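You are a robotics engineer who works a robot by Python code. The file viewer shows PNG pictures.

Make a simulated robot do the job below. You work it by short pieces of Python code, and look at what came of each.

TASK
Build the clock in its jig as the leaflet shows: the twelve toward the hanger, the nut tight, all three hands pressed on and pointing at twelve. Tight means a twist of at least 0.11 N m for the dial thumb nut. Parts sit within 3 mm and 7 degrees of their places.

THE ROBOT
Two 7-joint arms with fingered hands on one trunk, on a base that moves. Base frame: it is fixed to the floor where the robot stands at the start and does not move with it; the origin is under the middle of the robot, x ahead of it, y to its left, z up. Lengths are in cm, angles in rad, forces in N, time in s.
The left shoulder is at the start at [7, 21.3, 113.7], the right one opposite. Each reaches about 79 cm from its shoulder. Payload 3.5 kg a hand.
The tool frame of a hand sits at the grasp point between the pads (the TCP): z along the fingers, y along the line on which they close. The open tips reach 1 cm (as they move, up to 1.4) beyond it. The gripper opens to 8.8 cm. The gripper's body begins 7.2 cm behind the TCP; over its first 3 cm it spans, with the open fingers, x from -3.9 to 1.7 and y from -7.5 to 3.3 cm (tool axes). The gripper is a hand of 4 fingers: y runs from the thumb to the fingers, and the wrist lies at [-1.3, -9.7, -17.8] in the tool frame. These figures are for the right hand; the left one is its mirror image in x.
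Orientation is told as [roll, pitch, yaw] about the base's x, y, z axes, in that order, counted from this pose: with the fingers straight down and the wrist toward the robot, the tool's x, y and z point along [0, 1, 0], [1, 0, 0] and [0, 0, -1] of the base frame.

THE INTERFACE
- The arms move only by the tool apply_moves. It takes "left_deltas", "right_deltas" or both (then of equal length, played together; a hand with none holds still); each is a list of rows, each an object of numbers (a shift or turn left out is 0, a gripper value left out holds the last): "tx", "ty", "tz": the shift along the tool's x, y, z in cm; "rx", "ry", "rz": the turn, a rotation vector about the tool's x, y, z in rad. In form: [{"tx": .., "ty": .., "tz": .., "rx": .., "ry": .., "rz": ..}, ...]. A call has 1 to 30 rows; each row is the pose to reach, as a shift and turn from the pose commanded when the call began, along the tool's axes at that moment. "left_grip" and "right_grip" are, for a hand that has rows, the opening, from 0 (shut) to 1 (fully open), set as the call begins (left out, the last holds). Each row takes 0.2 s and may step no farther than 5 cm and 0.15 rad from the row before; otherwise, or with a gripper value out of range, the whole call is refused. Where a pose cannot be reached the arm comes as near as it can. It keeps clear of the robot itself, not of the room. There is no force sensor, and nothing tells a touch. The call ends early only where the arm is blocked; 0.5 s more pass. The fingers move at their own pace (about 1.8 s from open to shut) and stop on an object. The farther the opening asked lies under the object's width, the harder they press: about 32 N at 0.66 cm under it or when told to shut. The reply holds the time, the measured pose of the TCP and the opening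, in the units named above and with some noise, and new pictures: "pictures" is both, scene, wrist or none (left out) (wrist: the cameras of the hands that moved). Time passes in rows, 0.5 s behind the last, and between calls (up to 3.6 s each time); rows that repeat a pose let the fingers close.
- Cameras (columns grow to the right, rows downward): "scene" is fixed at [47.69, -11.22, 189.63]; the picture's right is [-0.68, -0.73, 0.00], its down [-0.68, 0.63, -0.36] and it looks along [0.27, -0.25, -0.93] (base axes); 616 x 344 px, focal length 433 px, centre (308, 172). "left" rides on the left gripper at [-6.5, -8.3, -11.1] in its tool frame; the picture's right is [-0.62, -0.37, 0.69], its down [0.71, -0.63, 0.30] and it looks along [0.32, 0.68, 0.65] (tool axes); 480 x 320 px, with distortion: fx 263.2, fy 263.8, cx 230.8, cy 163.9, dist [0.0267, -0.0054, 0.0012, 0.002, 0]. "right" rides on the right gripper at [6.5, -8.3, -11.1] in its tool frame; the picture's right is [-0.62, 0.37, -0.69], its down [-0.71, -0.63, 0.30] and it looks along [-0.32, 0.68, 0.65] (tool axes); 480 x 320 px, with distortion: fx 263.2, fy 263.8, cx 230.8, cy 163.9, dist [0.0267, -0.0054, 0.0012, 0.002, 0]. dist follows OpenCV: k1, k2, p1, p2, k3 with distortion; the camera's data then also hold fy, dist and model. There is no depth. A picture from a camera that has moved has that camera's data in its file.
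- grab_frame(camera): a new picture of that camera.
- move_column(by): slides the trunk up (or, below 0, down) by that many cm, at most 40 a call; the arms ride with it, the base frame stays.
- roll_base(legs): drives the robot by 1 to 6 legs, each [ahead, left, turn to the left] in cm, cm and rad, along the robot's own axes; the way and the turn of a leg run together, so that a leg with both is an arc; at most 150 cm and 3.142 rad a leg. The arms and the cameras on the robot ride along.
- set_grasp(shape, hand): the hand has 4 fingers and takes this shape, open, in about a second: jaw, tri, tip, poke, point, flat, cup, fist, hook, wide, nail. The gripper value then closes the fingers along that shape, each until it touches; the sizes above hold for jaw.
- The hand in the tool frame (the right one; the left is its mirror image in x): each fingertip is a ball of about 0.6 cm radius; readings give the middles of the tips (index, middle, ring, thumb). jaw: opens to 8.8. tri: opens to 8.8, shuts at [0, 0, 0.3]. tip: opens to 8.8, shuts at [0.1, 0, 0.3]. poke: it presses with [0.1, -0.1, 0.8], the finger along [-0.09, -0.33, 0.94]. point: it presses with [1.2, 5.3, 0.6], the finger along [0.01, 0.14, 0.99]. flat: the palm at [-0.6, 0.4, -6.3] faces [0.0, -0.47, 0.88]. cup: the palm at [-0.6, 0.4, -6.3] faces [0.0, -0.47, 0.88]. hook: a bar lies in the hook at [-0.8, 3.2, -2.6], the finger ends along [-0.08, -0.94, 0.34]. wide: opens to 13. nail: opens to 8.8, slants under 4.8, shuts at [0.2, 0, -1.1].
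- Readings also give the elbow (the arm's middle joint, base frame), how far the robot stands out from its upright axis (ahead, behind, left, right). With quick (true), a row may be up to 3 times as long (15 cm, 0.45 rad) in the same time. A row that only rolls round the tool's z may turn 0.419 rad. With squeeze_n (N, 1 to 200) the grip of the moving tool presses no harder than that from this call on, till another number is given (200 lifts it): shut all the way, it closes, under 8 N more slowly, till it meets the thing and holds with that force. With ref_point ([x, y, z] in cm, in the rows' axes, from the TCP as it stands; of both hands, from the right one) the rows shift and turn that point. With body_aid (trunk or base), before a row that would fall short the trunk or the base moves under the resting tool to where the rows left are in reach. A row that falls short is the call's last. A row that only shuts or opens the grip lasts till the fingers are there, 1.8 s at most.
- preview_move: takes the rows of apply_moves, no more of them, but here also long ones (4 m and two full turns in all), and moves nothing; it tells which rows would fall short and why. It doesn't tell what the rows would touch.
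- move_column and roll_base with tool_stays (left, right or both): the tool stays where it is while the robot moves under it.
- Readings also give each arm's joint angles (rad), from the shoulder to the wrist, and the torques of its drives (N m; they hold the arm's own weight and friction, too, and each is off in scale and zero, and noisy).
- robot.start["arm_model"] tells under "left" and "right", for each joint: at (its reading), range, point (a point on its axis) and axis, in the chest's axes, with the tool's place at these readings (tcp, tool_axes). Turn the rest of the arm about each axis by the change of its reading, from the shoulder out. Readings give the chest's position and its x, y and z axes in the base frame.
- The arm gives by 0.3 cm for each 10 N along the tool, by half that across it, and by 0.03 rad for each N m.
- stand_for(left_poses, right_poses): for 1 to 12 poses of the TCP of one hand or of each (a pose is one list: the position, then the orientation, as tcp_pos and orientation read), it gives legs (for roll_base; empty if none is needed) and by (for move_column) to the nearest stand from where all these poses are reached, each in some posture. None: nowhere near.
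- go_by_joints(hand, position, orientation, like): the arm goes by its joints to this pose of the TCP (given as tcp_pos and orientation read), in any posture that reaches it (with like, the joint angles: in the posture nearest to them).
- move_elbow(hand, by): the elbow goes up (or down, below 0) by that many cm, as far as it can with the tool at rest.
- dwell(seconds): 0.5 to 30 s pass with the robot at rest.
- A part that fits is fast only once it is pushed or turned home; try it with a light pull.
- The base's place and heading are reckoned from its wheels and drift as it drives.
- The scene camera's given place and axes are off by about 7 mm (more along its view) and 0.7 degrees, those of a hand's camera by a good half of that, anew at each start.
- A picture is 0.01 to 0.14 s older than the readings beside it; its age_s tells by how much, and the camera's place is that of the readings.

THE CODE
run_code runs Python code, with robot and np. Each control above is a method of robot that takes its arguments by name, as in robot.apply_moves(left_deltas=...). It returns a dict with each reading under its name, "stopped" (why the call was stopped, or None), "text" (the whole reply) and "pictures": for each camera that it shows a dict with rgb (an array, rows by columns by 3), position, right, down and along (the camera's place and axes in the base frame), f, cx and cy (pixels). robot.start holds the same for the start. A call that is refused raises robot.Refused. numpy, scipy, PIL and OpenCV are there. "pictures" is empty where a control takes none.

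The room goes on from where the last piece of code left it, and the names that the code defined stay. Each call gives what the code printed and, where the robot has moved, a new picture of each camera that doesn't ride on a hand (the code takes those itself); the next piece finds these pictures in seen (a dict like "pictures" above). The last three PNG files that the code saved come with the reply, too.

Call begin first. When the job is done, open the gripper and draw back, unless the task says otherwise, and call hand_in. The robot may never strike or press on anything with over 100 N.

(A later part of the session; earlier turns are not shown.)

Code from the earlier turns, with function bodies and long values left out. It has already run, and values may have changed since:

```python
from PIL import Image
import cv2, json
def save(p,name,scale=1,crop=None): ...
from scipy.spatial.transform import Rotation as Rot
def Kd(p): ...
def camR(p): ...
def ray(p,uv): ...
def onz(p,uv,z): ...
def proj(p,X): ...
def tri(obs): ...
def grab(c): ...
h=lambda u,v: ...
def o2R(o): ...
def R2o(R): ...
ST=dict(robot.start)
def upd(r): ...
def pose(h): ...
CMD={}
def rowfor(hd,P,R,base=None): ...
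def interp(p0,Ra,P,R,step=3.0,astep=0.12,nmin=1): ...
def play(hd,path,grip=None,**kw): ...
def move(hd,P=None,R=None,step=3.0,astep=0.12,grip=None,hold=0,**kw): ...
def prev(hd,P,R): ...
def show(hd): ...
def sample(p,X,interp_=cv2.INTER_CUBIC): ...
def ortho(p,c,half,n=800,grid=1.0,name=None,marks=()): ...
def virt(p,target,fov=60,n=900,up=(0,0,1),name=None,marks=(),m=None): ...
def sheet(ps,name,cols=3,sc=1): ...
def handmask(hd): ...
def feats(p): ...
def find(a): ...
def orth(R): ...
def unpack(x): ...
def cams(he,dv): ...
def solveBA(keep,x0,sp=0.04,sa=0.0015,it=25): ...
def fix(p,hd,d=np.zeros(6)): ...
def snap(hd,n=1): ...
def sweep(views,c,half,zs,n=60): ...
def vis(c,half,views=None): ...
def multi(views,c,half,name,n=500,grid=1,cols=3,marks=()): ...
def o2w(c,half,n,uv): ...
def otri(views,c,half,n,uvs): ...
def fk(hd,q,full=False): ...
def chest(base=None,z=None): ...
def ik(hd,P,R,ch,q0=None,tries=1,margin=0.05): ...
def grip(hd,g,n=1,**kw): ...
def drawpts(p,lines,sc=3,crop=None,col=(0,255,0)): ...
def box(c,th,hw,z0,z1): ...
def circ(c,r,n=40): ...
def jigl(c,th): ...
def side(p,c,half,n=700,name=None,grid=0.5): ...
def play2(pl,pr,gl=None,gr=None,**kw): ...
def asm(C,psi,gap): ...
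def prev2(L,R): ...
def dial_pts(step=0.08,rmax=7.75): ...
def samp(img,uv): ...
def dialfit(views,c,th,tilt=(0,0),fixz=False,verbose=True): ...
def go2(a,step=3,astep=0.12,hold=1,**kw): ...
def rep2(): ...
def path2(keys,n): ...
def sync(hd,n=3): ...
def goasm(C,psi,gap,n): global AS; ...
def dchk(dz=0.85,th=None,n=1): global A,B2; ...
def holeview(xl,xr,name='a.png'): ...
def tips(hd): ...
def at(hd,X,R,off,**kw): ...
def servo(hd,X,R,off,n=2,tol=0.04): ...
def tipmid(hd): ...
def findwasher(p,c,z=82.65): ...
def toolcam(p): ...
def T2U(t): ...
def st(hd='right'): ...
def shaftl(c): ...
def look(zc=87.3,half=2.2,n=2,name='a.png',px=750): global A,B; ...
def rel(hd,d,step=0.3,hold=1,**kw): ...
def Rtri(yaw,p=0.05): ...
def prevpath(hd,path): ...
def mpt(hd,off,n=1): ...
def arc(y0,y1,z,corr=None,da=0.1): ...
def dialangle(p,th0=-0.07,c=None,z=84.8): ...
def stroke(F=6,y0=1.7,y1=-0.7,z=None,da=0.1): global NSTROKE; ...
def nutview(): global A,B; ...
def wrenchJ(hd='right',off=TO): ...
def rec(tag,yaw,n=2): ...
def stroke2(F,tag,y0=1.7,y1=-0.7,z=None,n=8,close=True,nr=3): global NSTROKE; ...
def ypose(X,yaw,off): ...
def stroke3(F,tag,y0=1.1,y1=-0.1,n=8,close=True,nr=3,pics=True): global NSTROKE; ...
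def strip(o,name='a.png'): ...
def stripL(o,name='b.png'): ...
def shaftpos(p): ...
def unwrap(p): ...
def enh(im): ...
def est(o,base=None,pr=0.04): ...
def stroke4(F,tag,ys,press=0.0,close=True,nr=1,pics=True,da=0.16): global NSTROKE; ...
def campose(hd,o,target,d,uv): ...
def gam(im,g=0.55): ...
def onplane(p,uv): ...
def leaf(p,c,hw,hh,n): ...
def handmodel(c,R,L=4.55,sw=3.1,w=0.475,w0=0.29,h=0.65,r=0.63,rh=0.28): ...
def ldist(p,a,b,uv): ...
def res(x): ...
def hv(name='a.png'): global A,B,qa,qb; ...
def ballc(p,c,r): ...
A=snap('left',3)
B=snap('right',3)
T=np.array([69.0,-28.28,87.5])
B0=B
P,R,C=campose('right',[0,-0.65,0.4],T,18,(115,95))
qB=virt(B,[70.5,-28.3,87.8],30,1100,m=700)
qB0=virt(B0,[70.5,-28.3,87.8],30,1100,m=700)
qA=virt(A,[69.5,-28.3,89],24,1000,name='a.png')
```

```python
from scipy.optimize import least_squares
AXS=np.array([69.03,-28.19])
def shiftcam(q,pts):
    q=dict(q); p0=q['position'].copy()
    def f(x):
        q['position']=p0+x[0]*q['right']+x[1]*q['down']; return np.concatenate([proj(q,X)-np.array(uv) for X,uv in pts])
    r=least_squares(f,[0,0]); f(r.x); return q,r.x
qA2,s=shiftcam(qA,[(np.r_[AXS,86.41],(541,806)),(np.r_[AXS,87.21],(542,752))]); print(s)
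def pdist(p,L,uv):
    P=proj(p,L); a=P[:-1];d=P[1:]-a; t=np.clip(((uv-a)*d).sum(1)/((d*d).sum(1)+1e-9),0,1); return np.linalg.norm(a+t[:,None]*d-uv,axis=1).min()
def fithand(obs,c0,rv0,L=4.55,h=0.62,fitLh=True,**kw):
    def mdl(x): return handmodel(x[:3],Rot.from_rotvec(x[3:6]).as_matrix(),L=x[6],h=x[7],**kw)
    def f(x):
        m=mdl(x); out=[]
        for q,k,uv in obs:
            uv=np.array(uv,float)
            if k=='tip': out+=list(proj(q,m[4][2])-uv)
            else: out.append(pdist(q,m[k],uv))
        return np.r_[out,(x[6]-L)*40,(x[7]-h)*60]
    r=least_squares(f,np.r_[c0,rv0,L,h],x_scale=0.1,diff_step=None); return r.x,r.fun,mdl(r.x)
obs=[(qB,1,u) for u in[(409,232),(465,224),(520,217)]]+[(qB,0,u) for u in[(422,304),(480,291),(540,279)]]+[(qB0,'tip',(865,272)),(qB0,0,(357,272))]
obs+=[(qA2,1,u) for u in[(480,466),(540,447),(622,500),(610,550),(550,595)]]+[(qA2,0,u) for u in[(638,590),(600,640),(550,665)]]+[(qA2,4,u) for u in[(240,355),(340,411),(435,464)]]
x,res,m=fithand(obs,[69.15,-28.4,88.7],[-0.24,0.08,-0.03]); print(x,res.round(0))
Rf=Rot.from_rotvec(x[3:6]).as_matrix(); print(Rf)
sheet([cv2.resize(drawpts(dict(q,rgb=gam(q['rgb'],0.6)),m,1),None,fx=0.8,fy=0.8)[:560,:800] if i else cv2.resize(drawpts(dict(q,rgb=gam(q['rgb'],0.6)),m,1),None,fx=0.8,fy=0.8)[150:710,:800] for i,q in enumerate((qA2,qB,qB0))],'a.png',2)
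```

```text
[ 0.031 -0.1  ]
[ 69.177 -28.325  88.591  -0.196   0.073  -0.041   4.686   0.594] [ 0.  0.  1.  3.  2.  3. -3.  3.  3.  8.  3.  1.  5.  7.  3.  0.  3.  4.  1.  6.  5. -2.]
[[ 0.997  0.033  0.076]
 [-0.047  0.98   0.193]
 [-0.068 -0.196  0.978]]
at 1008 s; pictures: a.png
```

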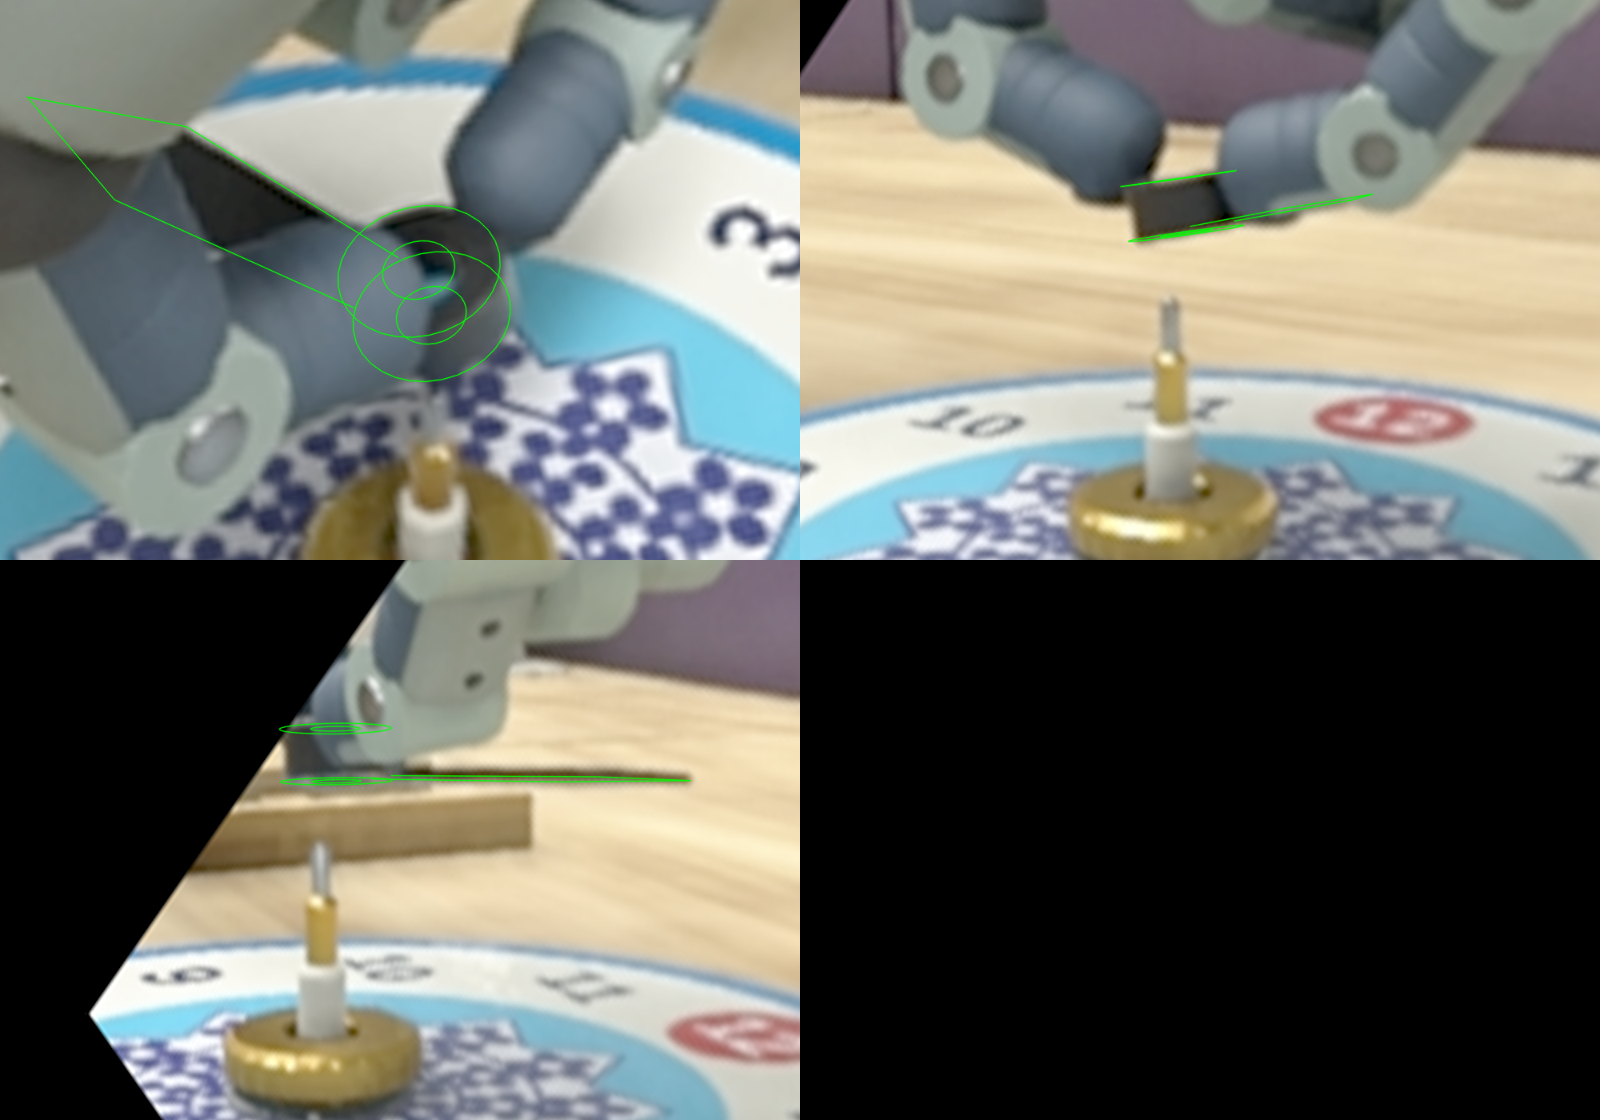

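```python
c=x[:3].copy(); Rt=Rot.from_euler('z',-0.04).as_matrix(); dR=Rt@Rf.T
P0,R0=CMD['left']; 
LB2=R0.T@(c-P0); Rh2=dR@R0; print(LB2,R2o(Rh2))
path=[]
for s_ in np.linspace(0,1,7)[1:]:
    Rs=Rot.from_rotvec(Rot.from_matrix(dR).as_rotvec()*s_).as_matrix()@R0; cs=c+(np.r_[AXS,88.5]-c)*s_
    path.append((cs-Rs@LB2,Rs))
print(prevpath('left',path))
play('left',path+[path[-1]])
look(87.6,2.2,3,'a.png'); st('left')
```

```text
[-0.132 -0.209 -0.121] [ 0.072  0.197 -1.592]
every row is in reach
left fingertips at the last pose, as now bent (base frame): [[68.8, -29.4, 89.1], [69.5, -29.0, 92.7], [70.9, -29.0, 93.5], [68.9, -27.3, 89.6]]
left right dir [-0.68  -0.733]; right right dir [ 0.498 -0.867]; cm/px 0.005874499332443258
0.75 [[-0.32, 0.81, -1.03], [-0.22, -1.37, -1.11]] err [-0.126 -0.144 -0.15 ] t 1010.4
at 1010 s; pictures: scene, a.png
```

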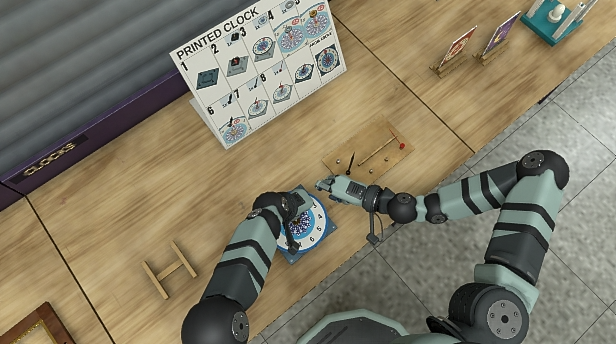

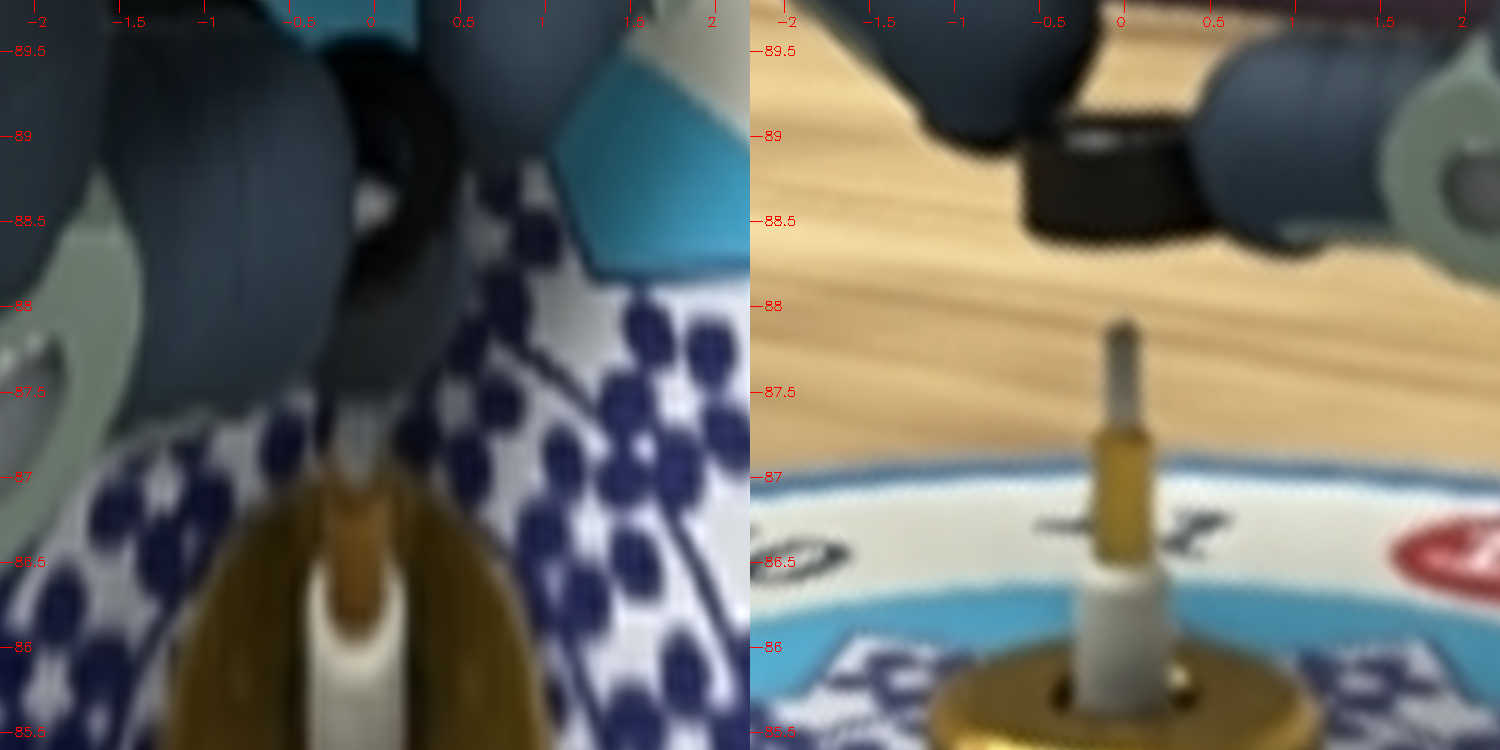

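```python
rel('left',[0,0,-1.0],step=0.2)
look(87.2,2.2,3,'a.png'); st('left')
```

```text
left right dir [-0.676 -0.737]; right right dir [ 0.498 -0.867]; cm/px 0.005874499332443258
0.75 [[-0.32, 0.81, -1.03], [-0.22, -1.37, -1.11]] err [ 0.114 -0.094 -0.08 ] t 1012.8
at 1013 s; pictures: scene, a.png
```

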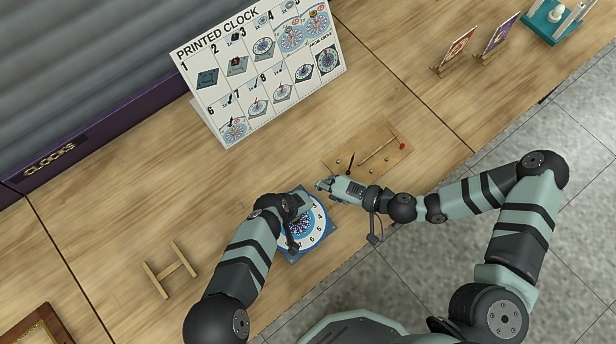

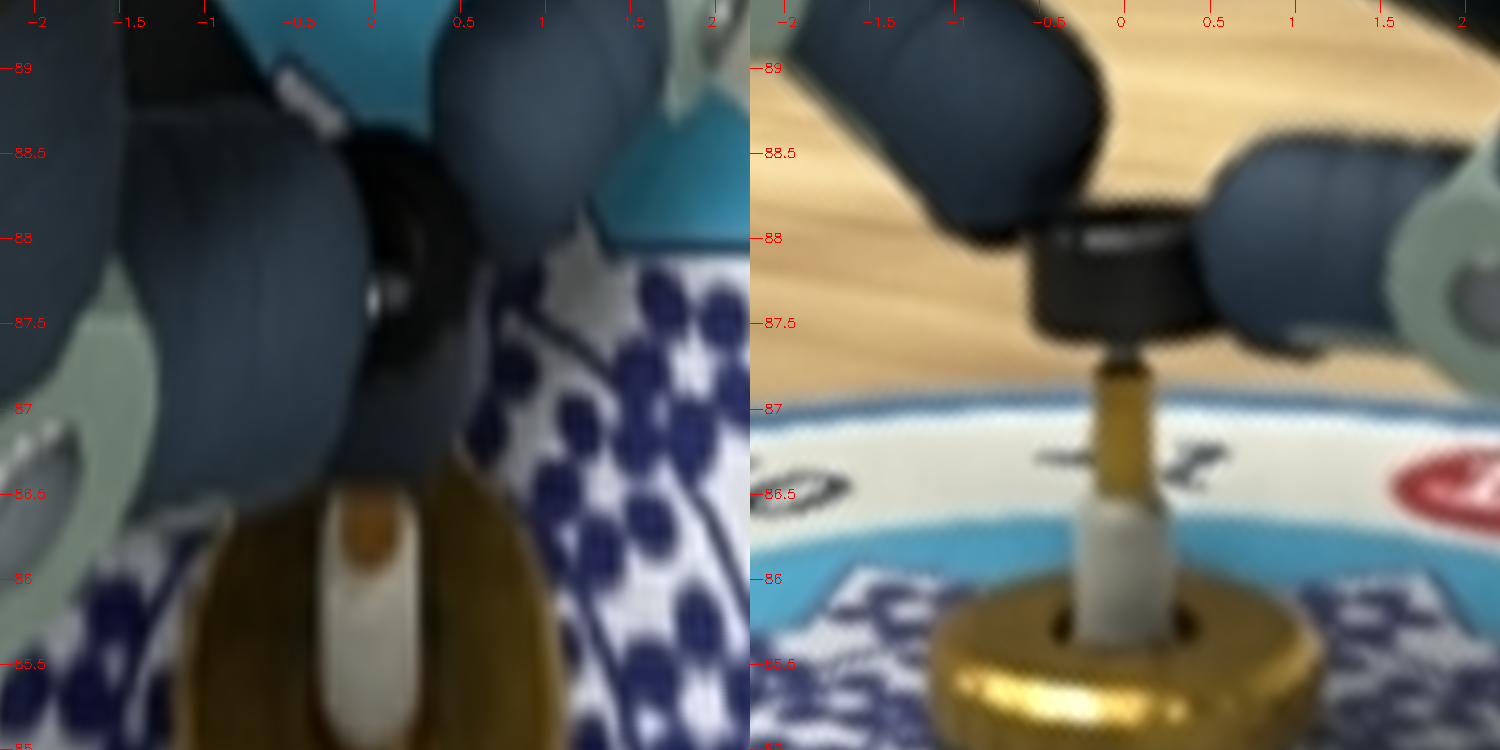

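```python
rel('left',[0.01,0.03,-0.85],step=0.15)
look(86.8,2.2,3,'a.png'); st('left')
virt(B,[70.5,-28.3,86.8],30,1100,name='b.png',m=700);
```

```text
left right dir [-0.675 -0.737]; right right dir [ 0.498 -0.867]; cm/px 0.005874499332443258
0.76 [[-0.32, 0.81, -1.03], [-0.06, -1.31, -1.2]] err [ 0.034 -0.134 -0.1  ] t 1015.2
at 1015 s; pictures: scene, a.png, b.png
```

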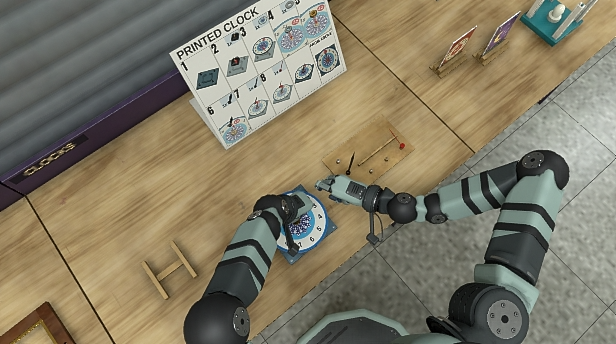

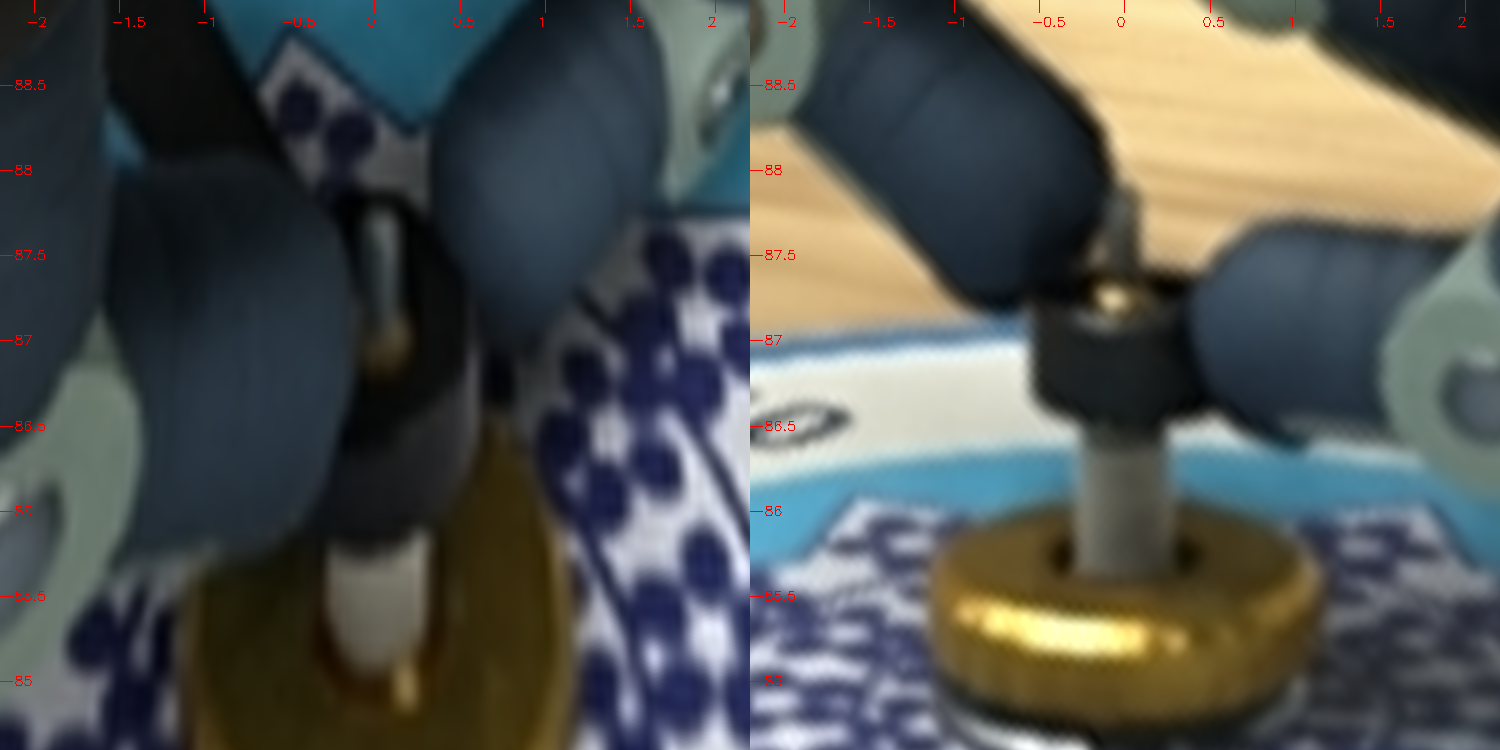

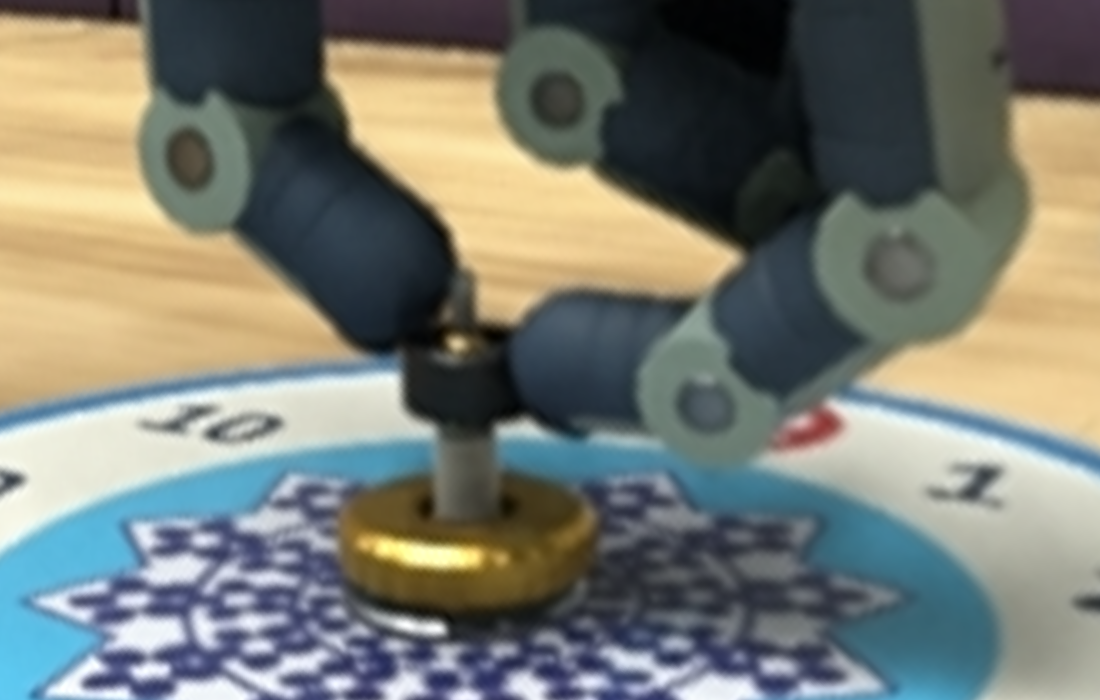

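```python
qA=virt(A,[70,-28.3,87],30,1000); qB=virt(B,[70.5,-28.3,86.8],30,1100,m=700)
p,R=pose('left')
m=handmodel(np.r_[AXS,86.6],Rot.from_euler('z',-0.04).as_matrix(),L=4.65,h=0.6,r=0.59)
Image.fromarray(drawpts(dict(qA,rgb=gam(qA['rgb'],0.5)),m,1)).save('a.png')
Image.fromarray(drawpts(dict(qB,rgb=gam(qB['rgb'],0.6)),m,1)).save('b.png')
Image.fromarray(gam(qA['rgb'],0.5)).save('c.png')
```

```text
at 1015 s; pictures: a.png, b.png, c.png
```

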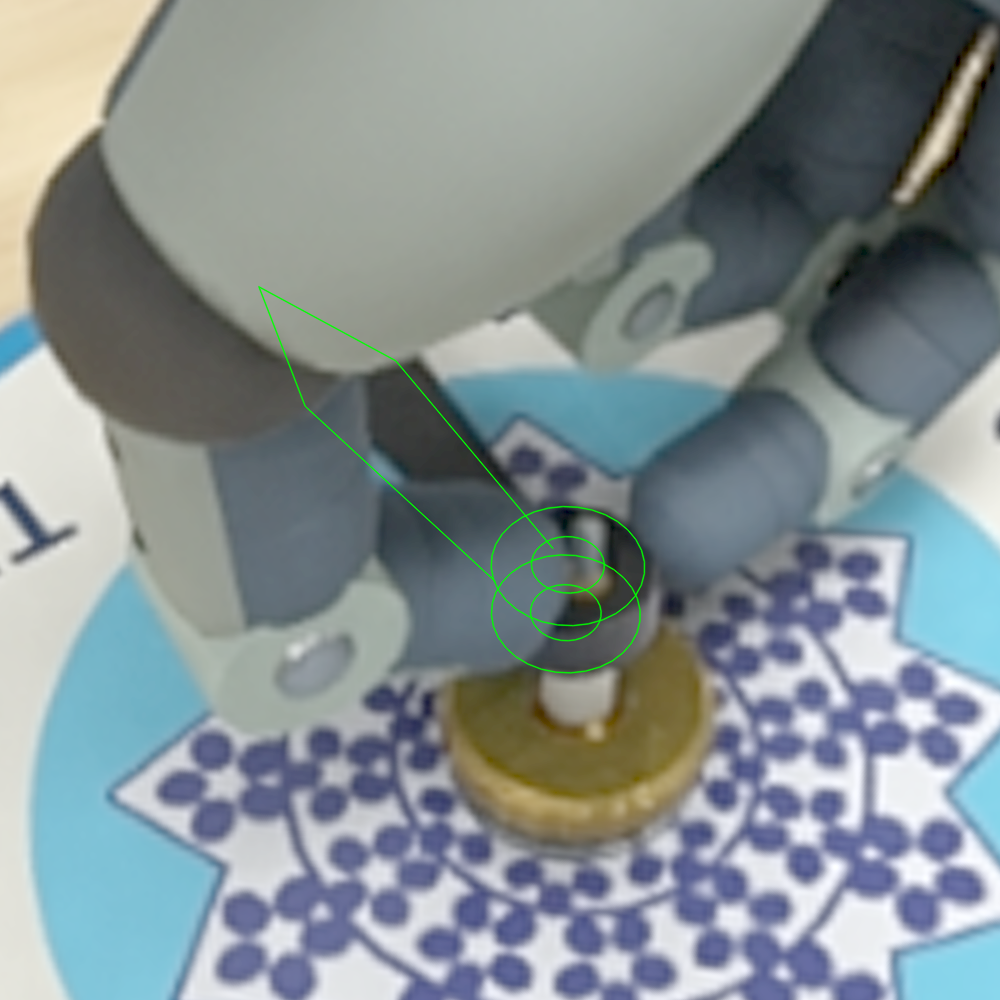

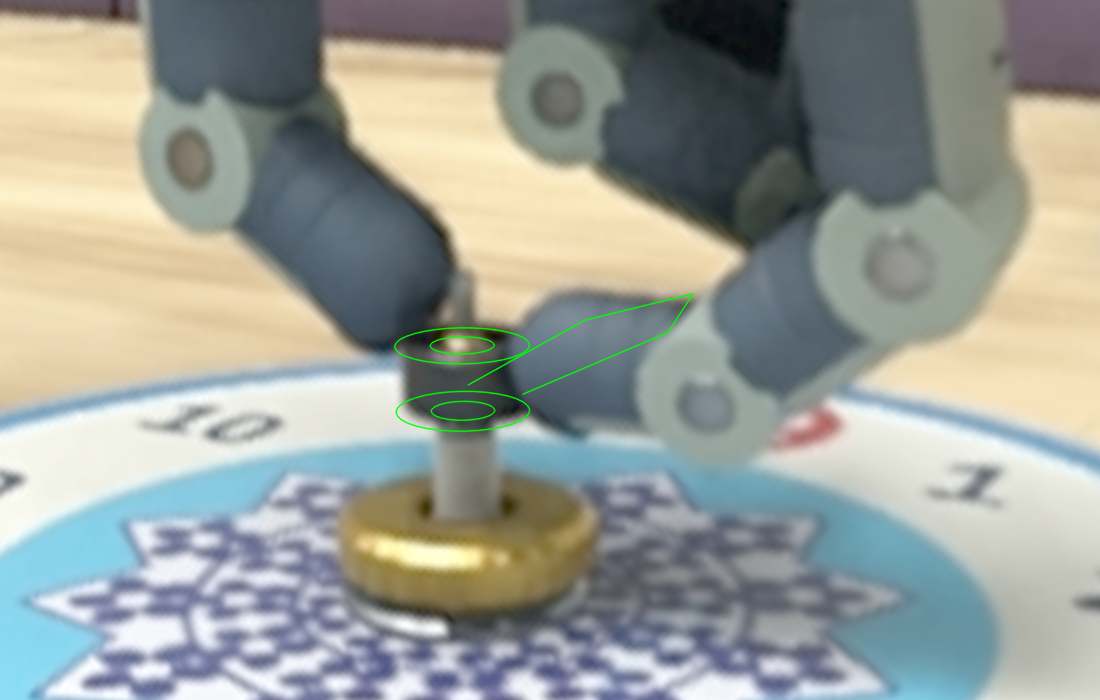

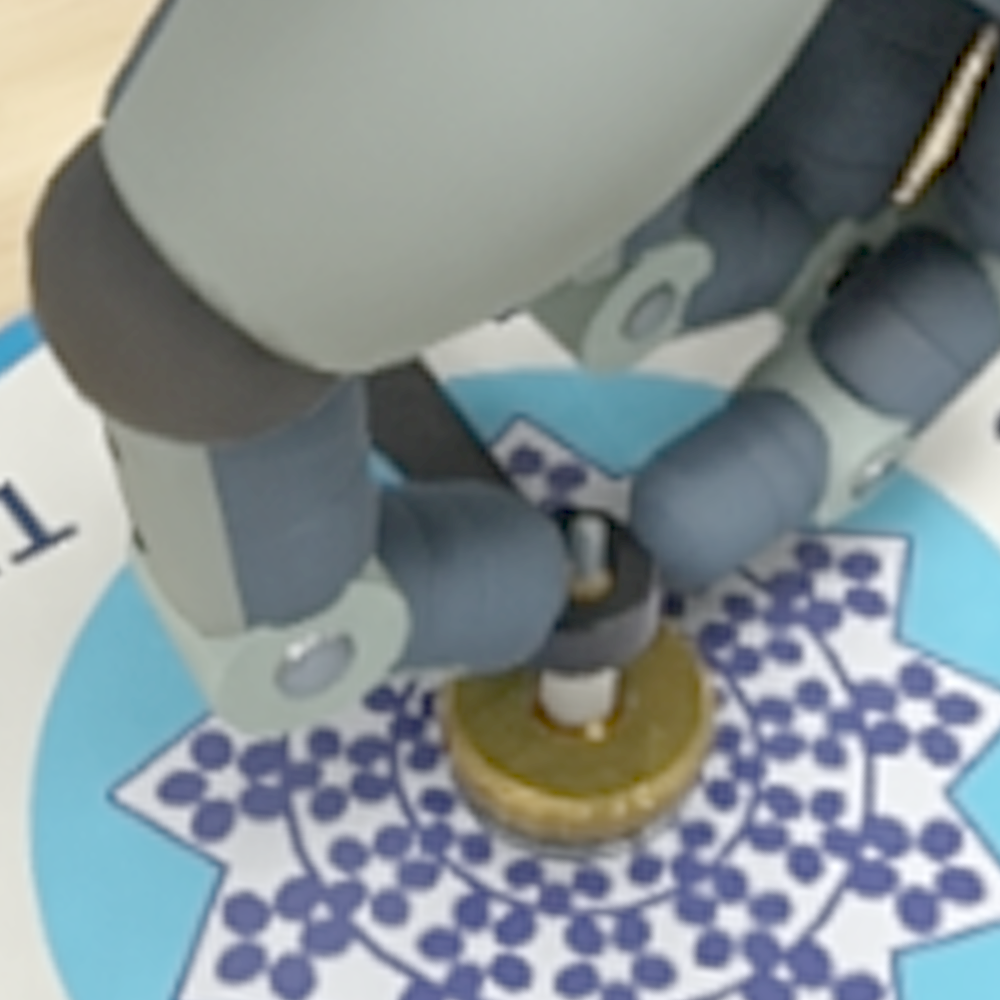

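```python
rel('left',[0.0,0.02,-0.45],step=0.08)
look(86.6,2.2,3,'a.png'); st('left')
```

```text
left right dir [-0.673 -0.74 ]; right right dir [ 0.498 -0.867]; cm/px 0.005874499332443258
0.75 [[-0.32, 0.81, -1.03], [-0.16, -1.37, -1.13]] err [ 0.034 -0.054 -0.12 ] t 1017.8
at 1018 s; pictures: scene, a.png
```

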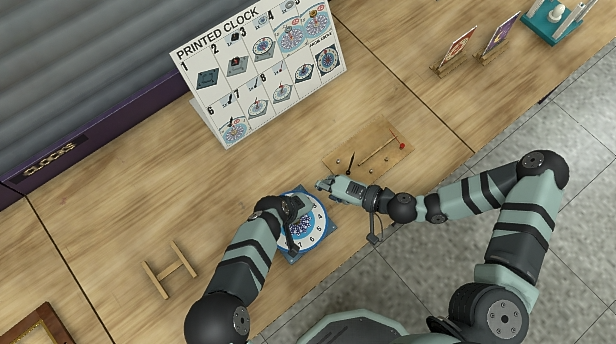

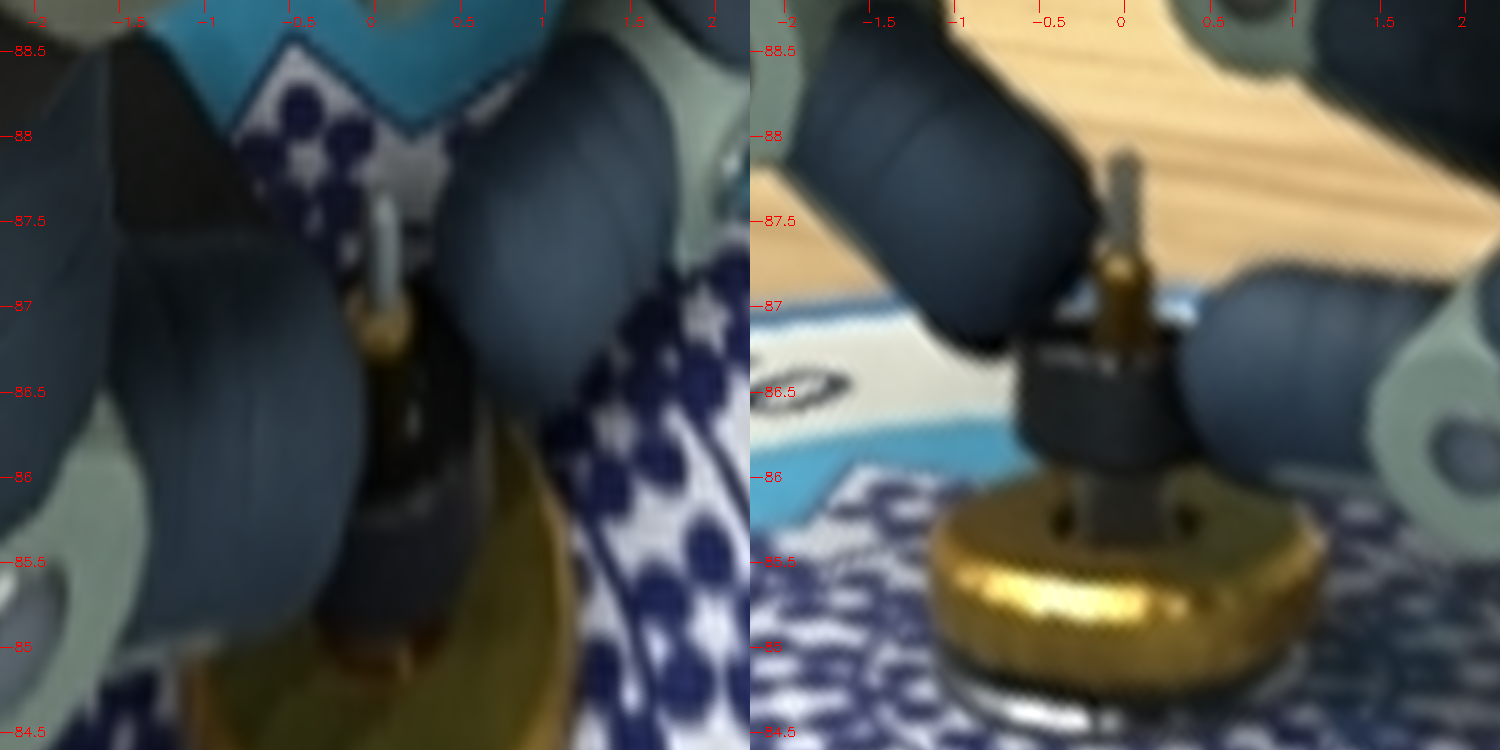

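```python
def tq(hd,n=3):
    a=[]
    for i in range(n):
        upd(robot.dwell(seconds=0.5)); a.append(ST[hd+'_torques'] if hd+'_torques' in ST else None)
    return a
print([k for k in ST if 'tor' in k or 'joint' in k])
rel('left',[0.0,-0.02,-0.3],step=0.08)
look(86.4,2.2,3,'a.png'); st('left')
```

```text
['left_joint angles', 'left_joint torques', 'right_joint angles', 'right_joint torques', "left joints allow a turn about the tool's z of", "right joints allow a turn about the tool's z of"]
left right dir [-0.679 -0.735]; right right dir [ 0.498 -0.867]; cm/px 0.005874499332443258
0.75 [[-0.32, 0.81, -1.03], [-0.16, -1.37, -1.13]] err [-0.006 -0.004  0.06 ] t 1019.9
at 1020 s; pictures: scene, a.png
```

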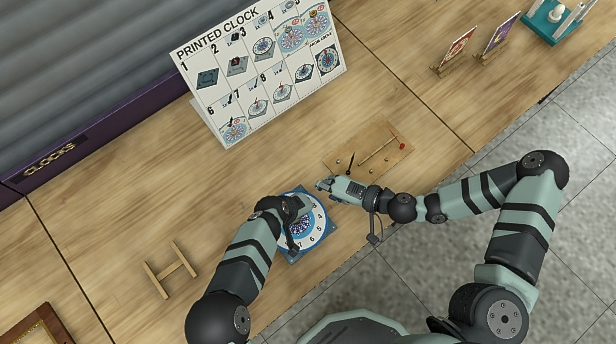

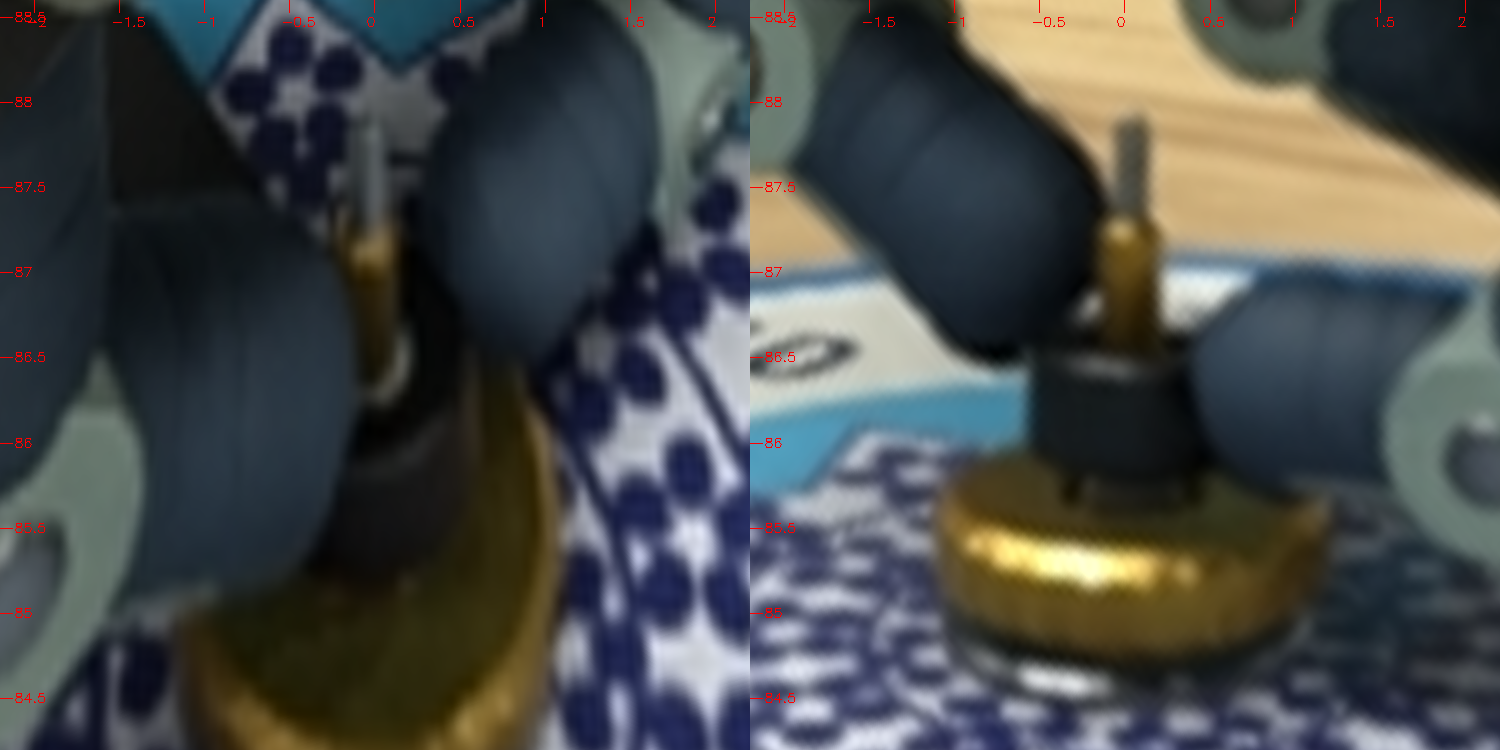

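```python
def taus(hd,n=4):
    a=[]
    for i in range(n):
        upd(robot.dwell(seconds=0.5)); a.append(ST[hd+'_joint torques'])
    return np.mean(a,0)
def force(hd,t,t0,off=(0,0,0)):
    J=wrenchJ(hd,np.array(off,float)); return np.linalg.lstsq(J[:,:3],t-t0,rcond=None)[0]
t0=taus('left')
rel('left',[0,0.02,-0.2],step=0.07)
t1=taus('left'); print(force('left',t1,t0),(t1-t0).round(2))
look(86.4,2.2,3,'a.png'); st('left')
```

```text
[ 1.11  -0.124 -1.038] [-0.1   0.08 -0.39 -0.28  0.18  0.14 -0.03]
left right dir [-0.675 -0.738]; right right dir [ 0.498 -0.867]; cm/px 0.005874499332443258
0.76 [[-0.32, 0.81, -1.03], [-0.16, -1.37, -1.13]] err [ 0.034  0.046 -0.17 ] t 1026.0
at 1026 s; pictures: scene, a.png
```

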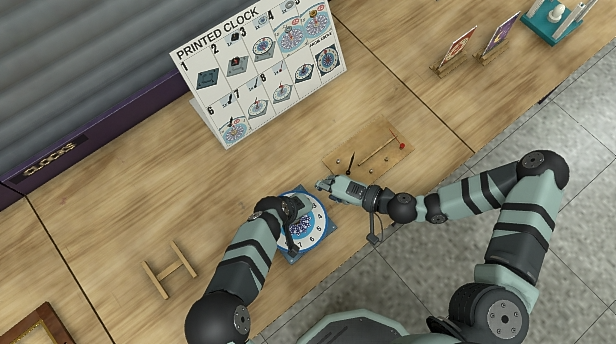

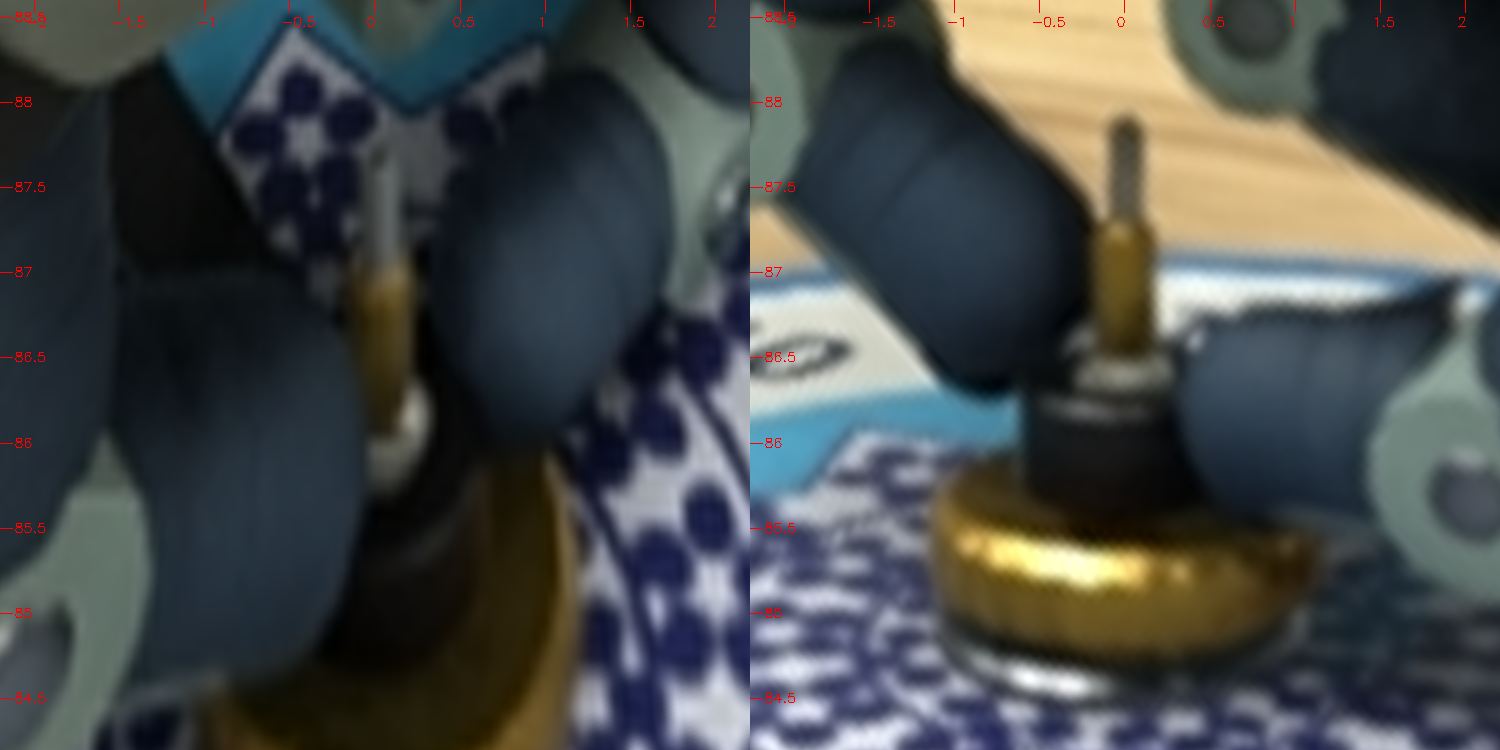

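```python
rel('left',[0,0.0,-0.12],step=0.06)
t2=taus('left'); print(force('left',t2,t0),(t2-t0).round(2))
Bp=B
look(86.4,2.2,3,'a.png'); st('left')
sheet([side(q,[AXS[0],AXS[1],86.2],1.5,750,grid=0.25) for q in (Bp,B)],'b.png',2)
```

```text
[ 0.08  -0.041 -3.608] [-1.38 -0.62 -0.72  0.7   0.3  -0.12 -0.01]
left right dir [-0.673 -0.74 ]; right right dir [ 0.497 -0.868]; cm/px 0.005874499332443258
0.85 [[-0.32, 0.81, -1.03], [-0.16, -1.37, -1.13]] err [ 0.004  0.056 -0.02 ] t 1030.0
at 1030 s; pictures: scene, a.png, b.png
```

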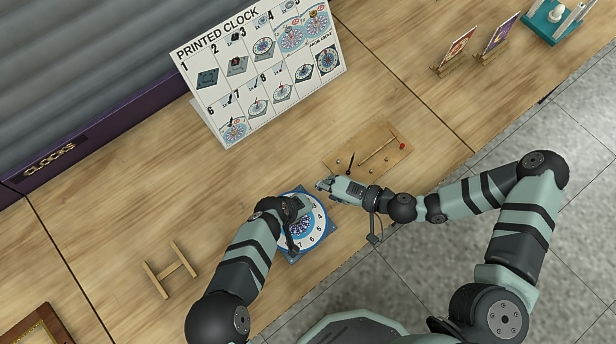

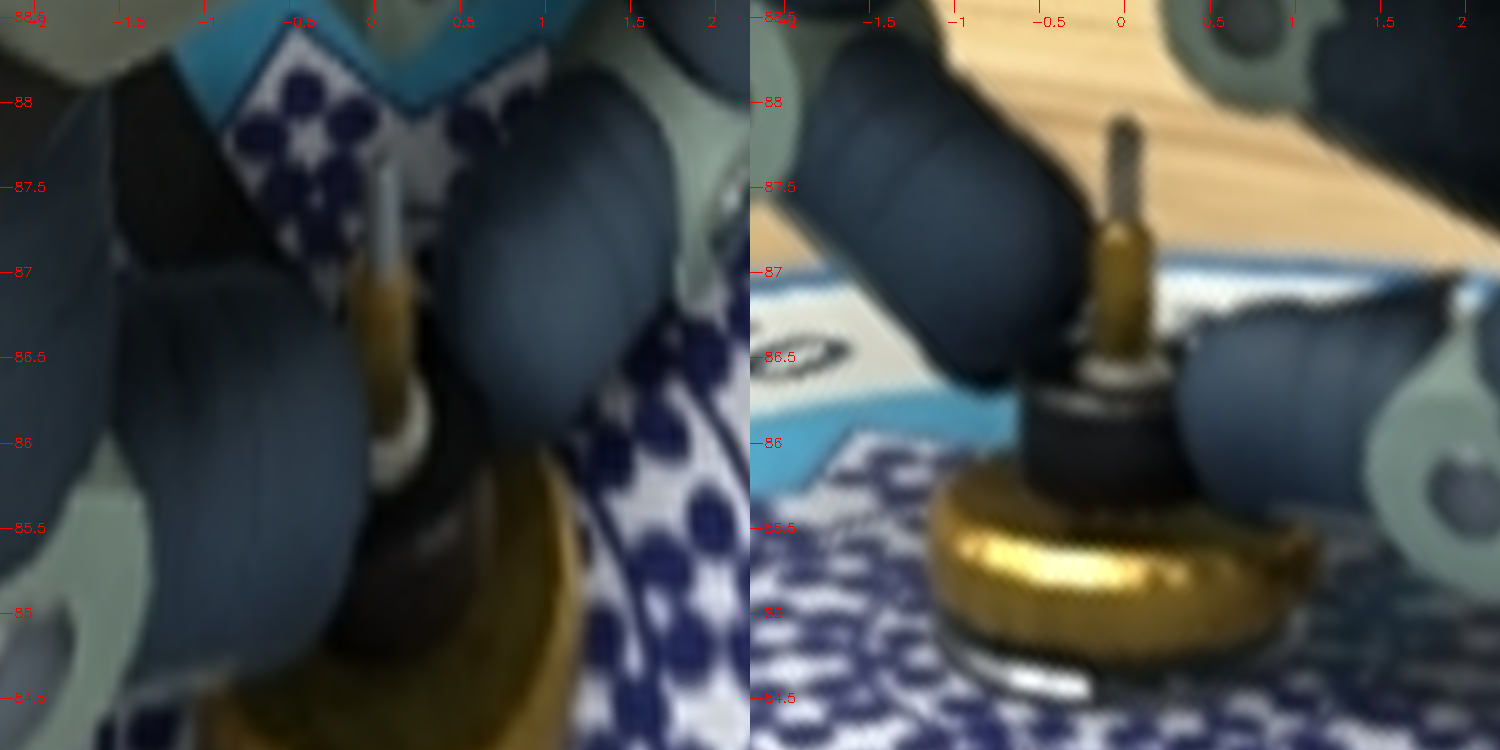

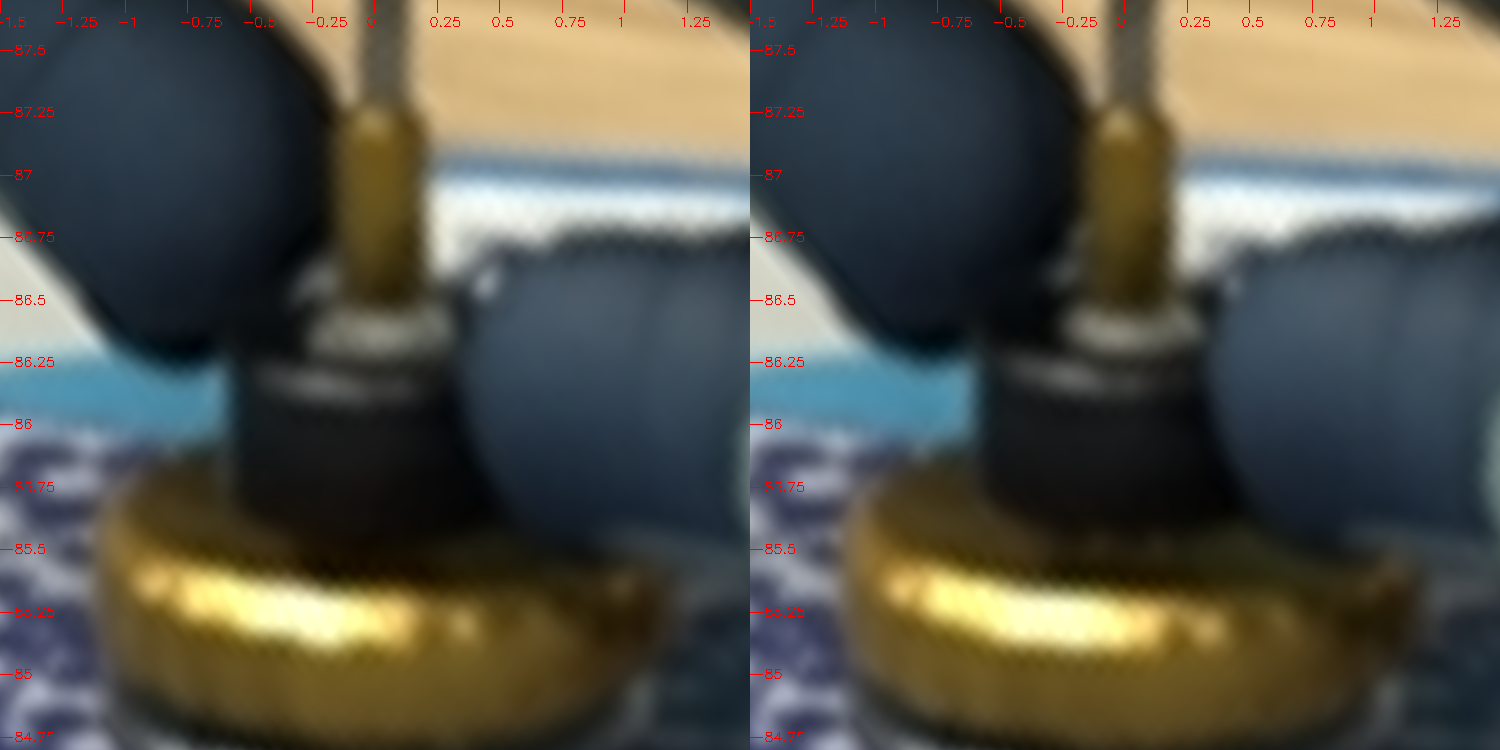

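```python
Bp=B
rel('left',[0,0.0,0.35],step=0.07)
t3=taus('left'); print(force('left',t3,t0),(t3-t0).round(2))
look(86.4,2.2,3,'a.png'); st('left')
sheet([side(q,[AXS[0],AXS[1],86.2],1.5,750,grid=0.25) for q in (Bp,B)],'b.png',2)
```

```text
[ 0.177 -0.235  0.067] [ 0.05  0.02  0.08 -0.14 -0.05  0.    0.01]
left right dir [-0.678 -0.735]; right right dir [ 0.498 -0.867]; cm/px 0.005874499332443258
0.78 [[-0.32, 0.81, -1.03], [-0.16, -1.37, -1.13]] err [-0.066 -0.094 -0.16 ] t 1034.3
at 1034 s; pictures: scene, a.png, b.png
```

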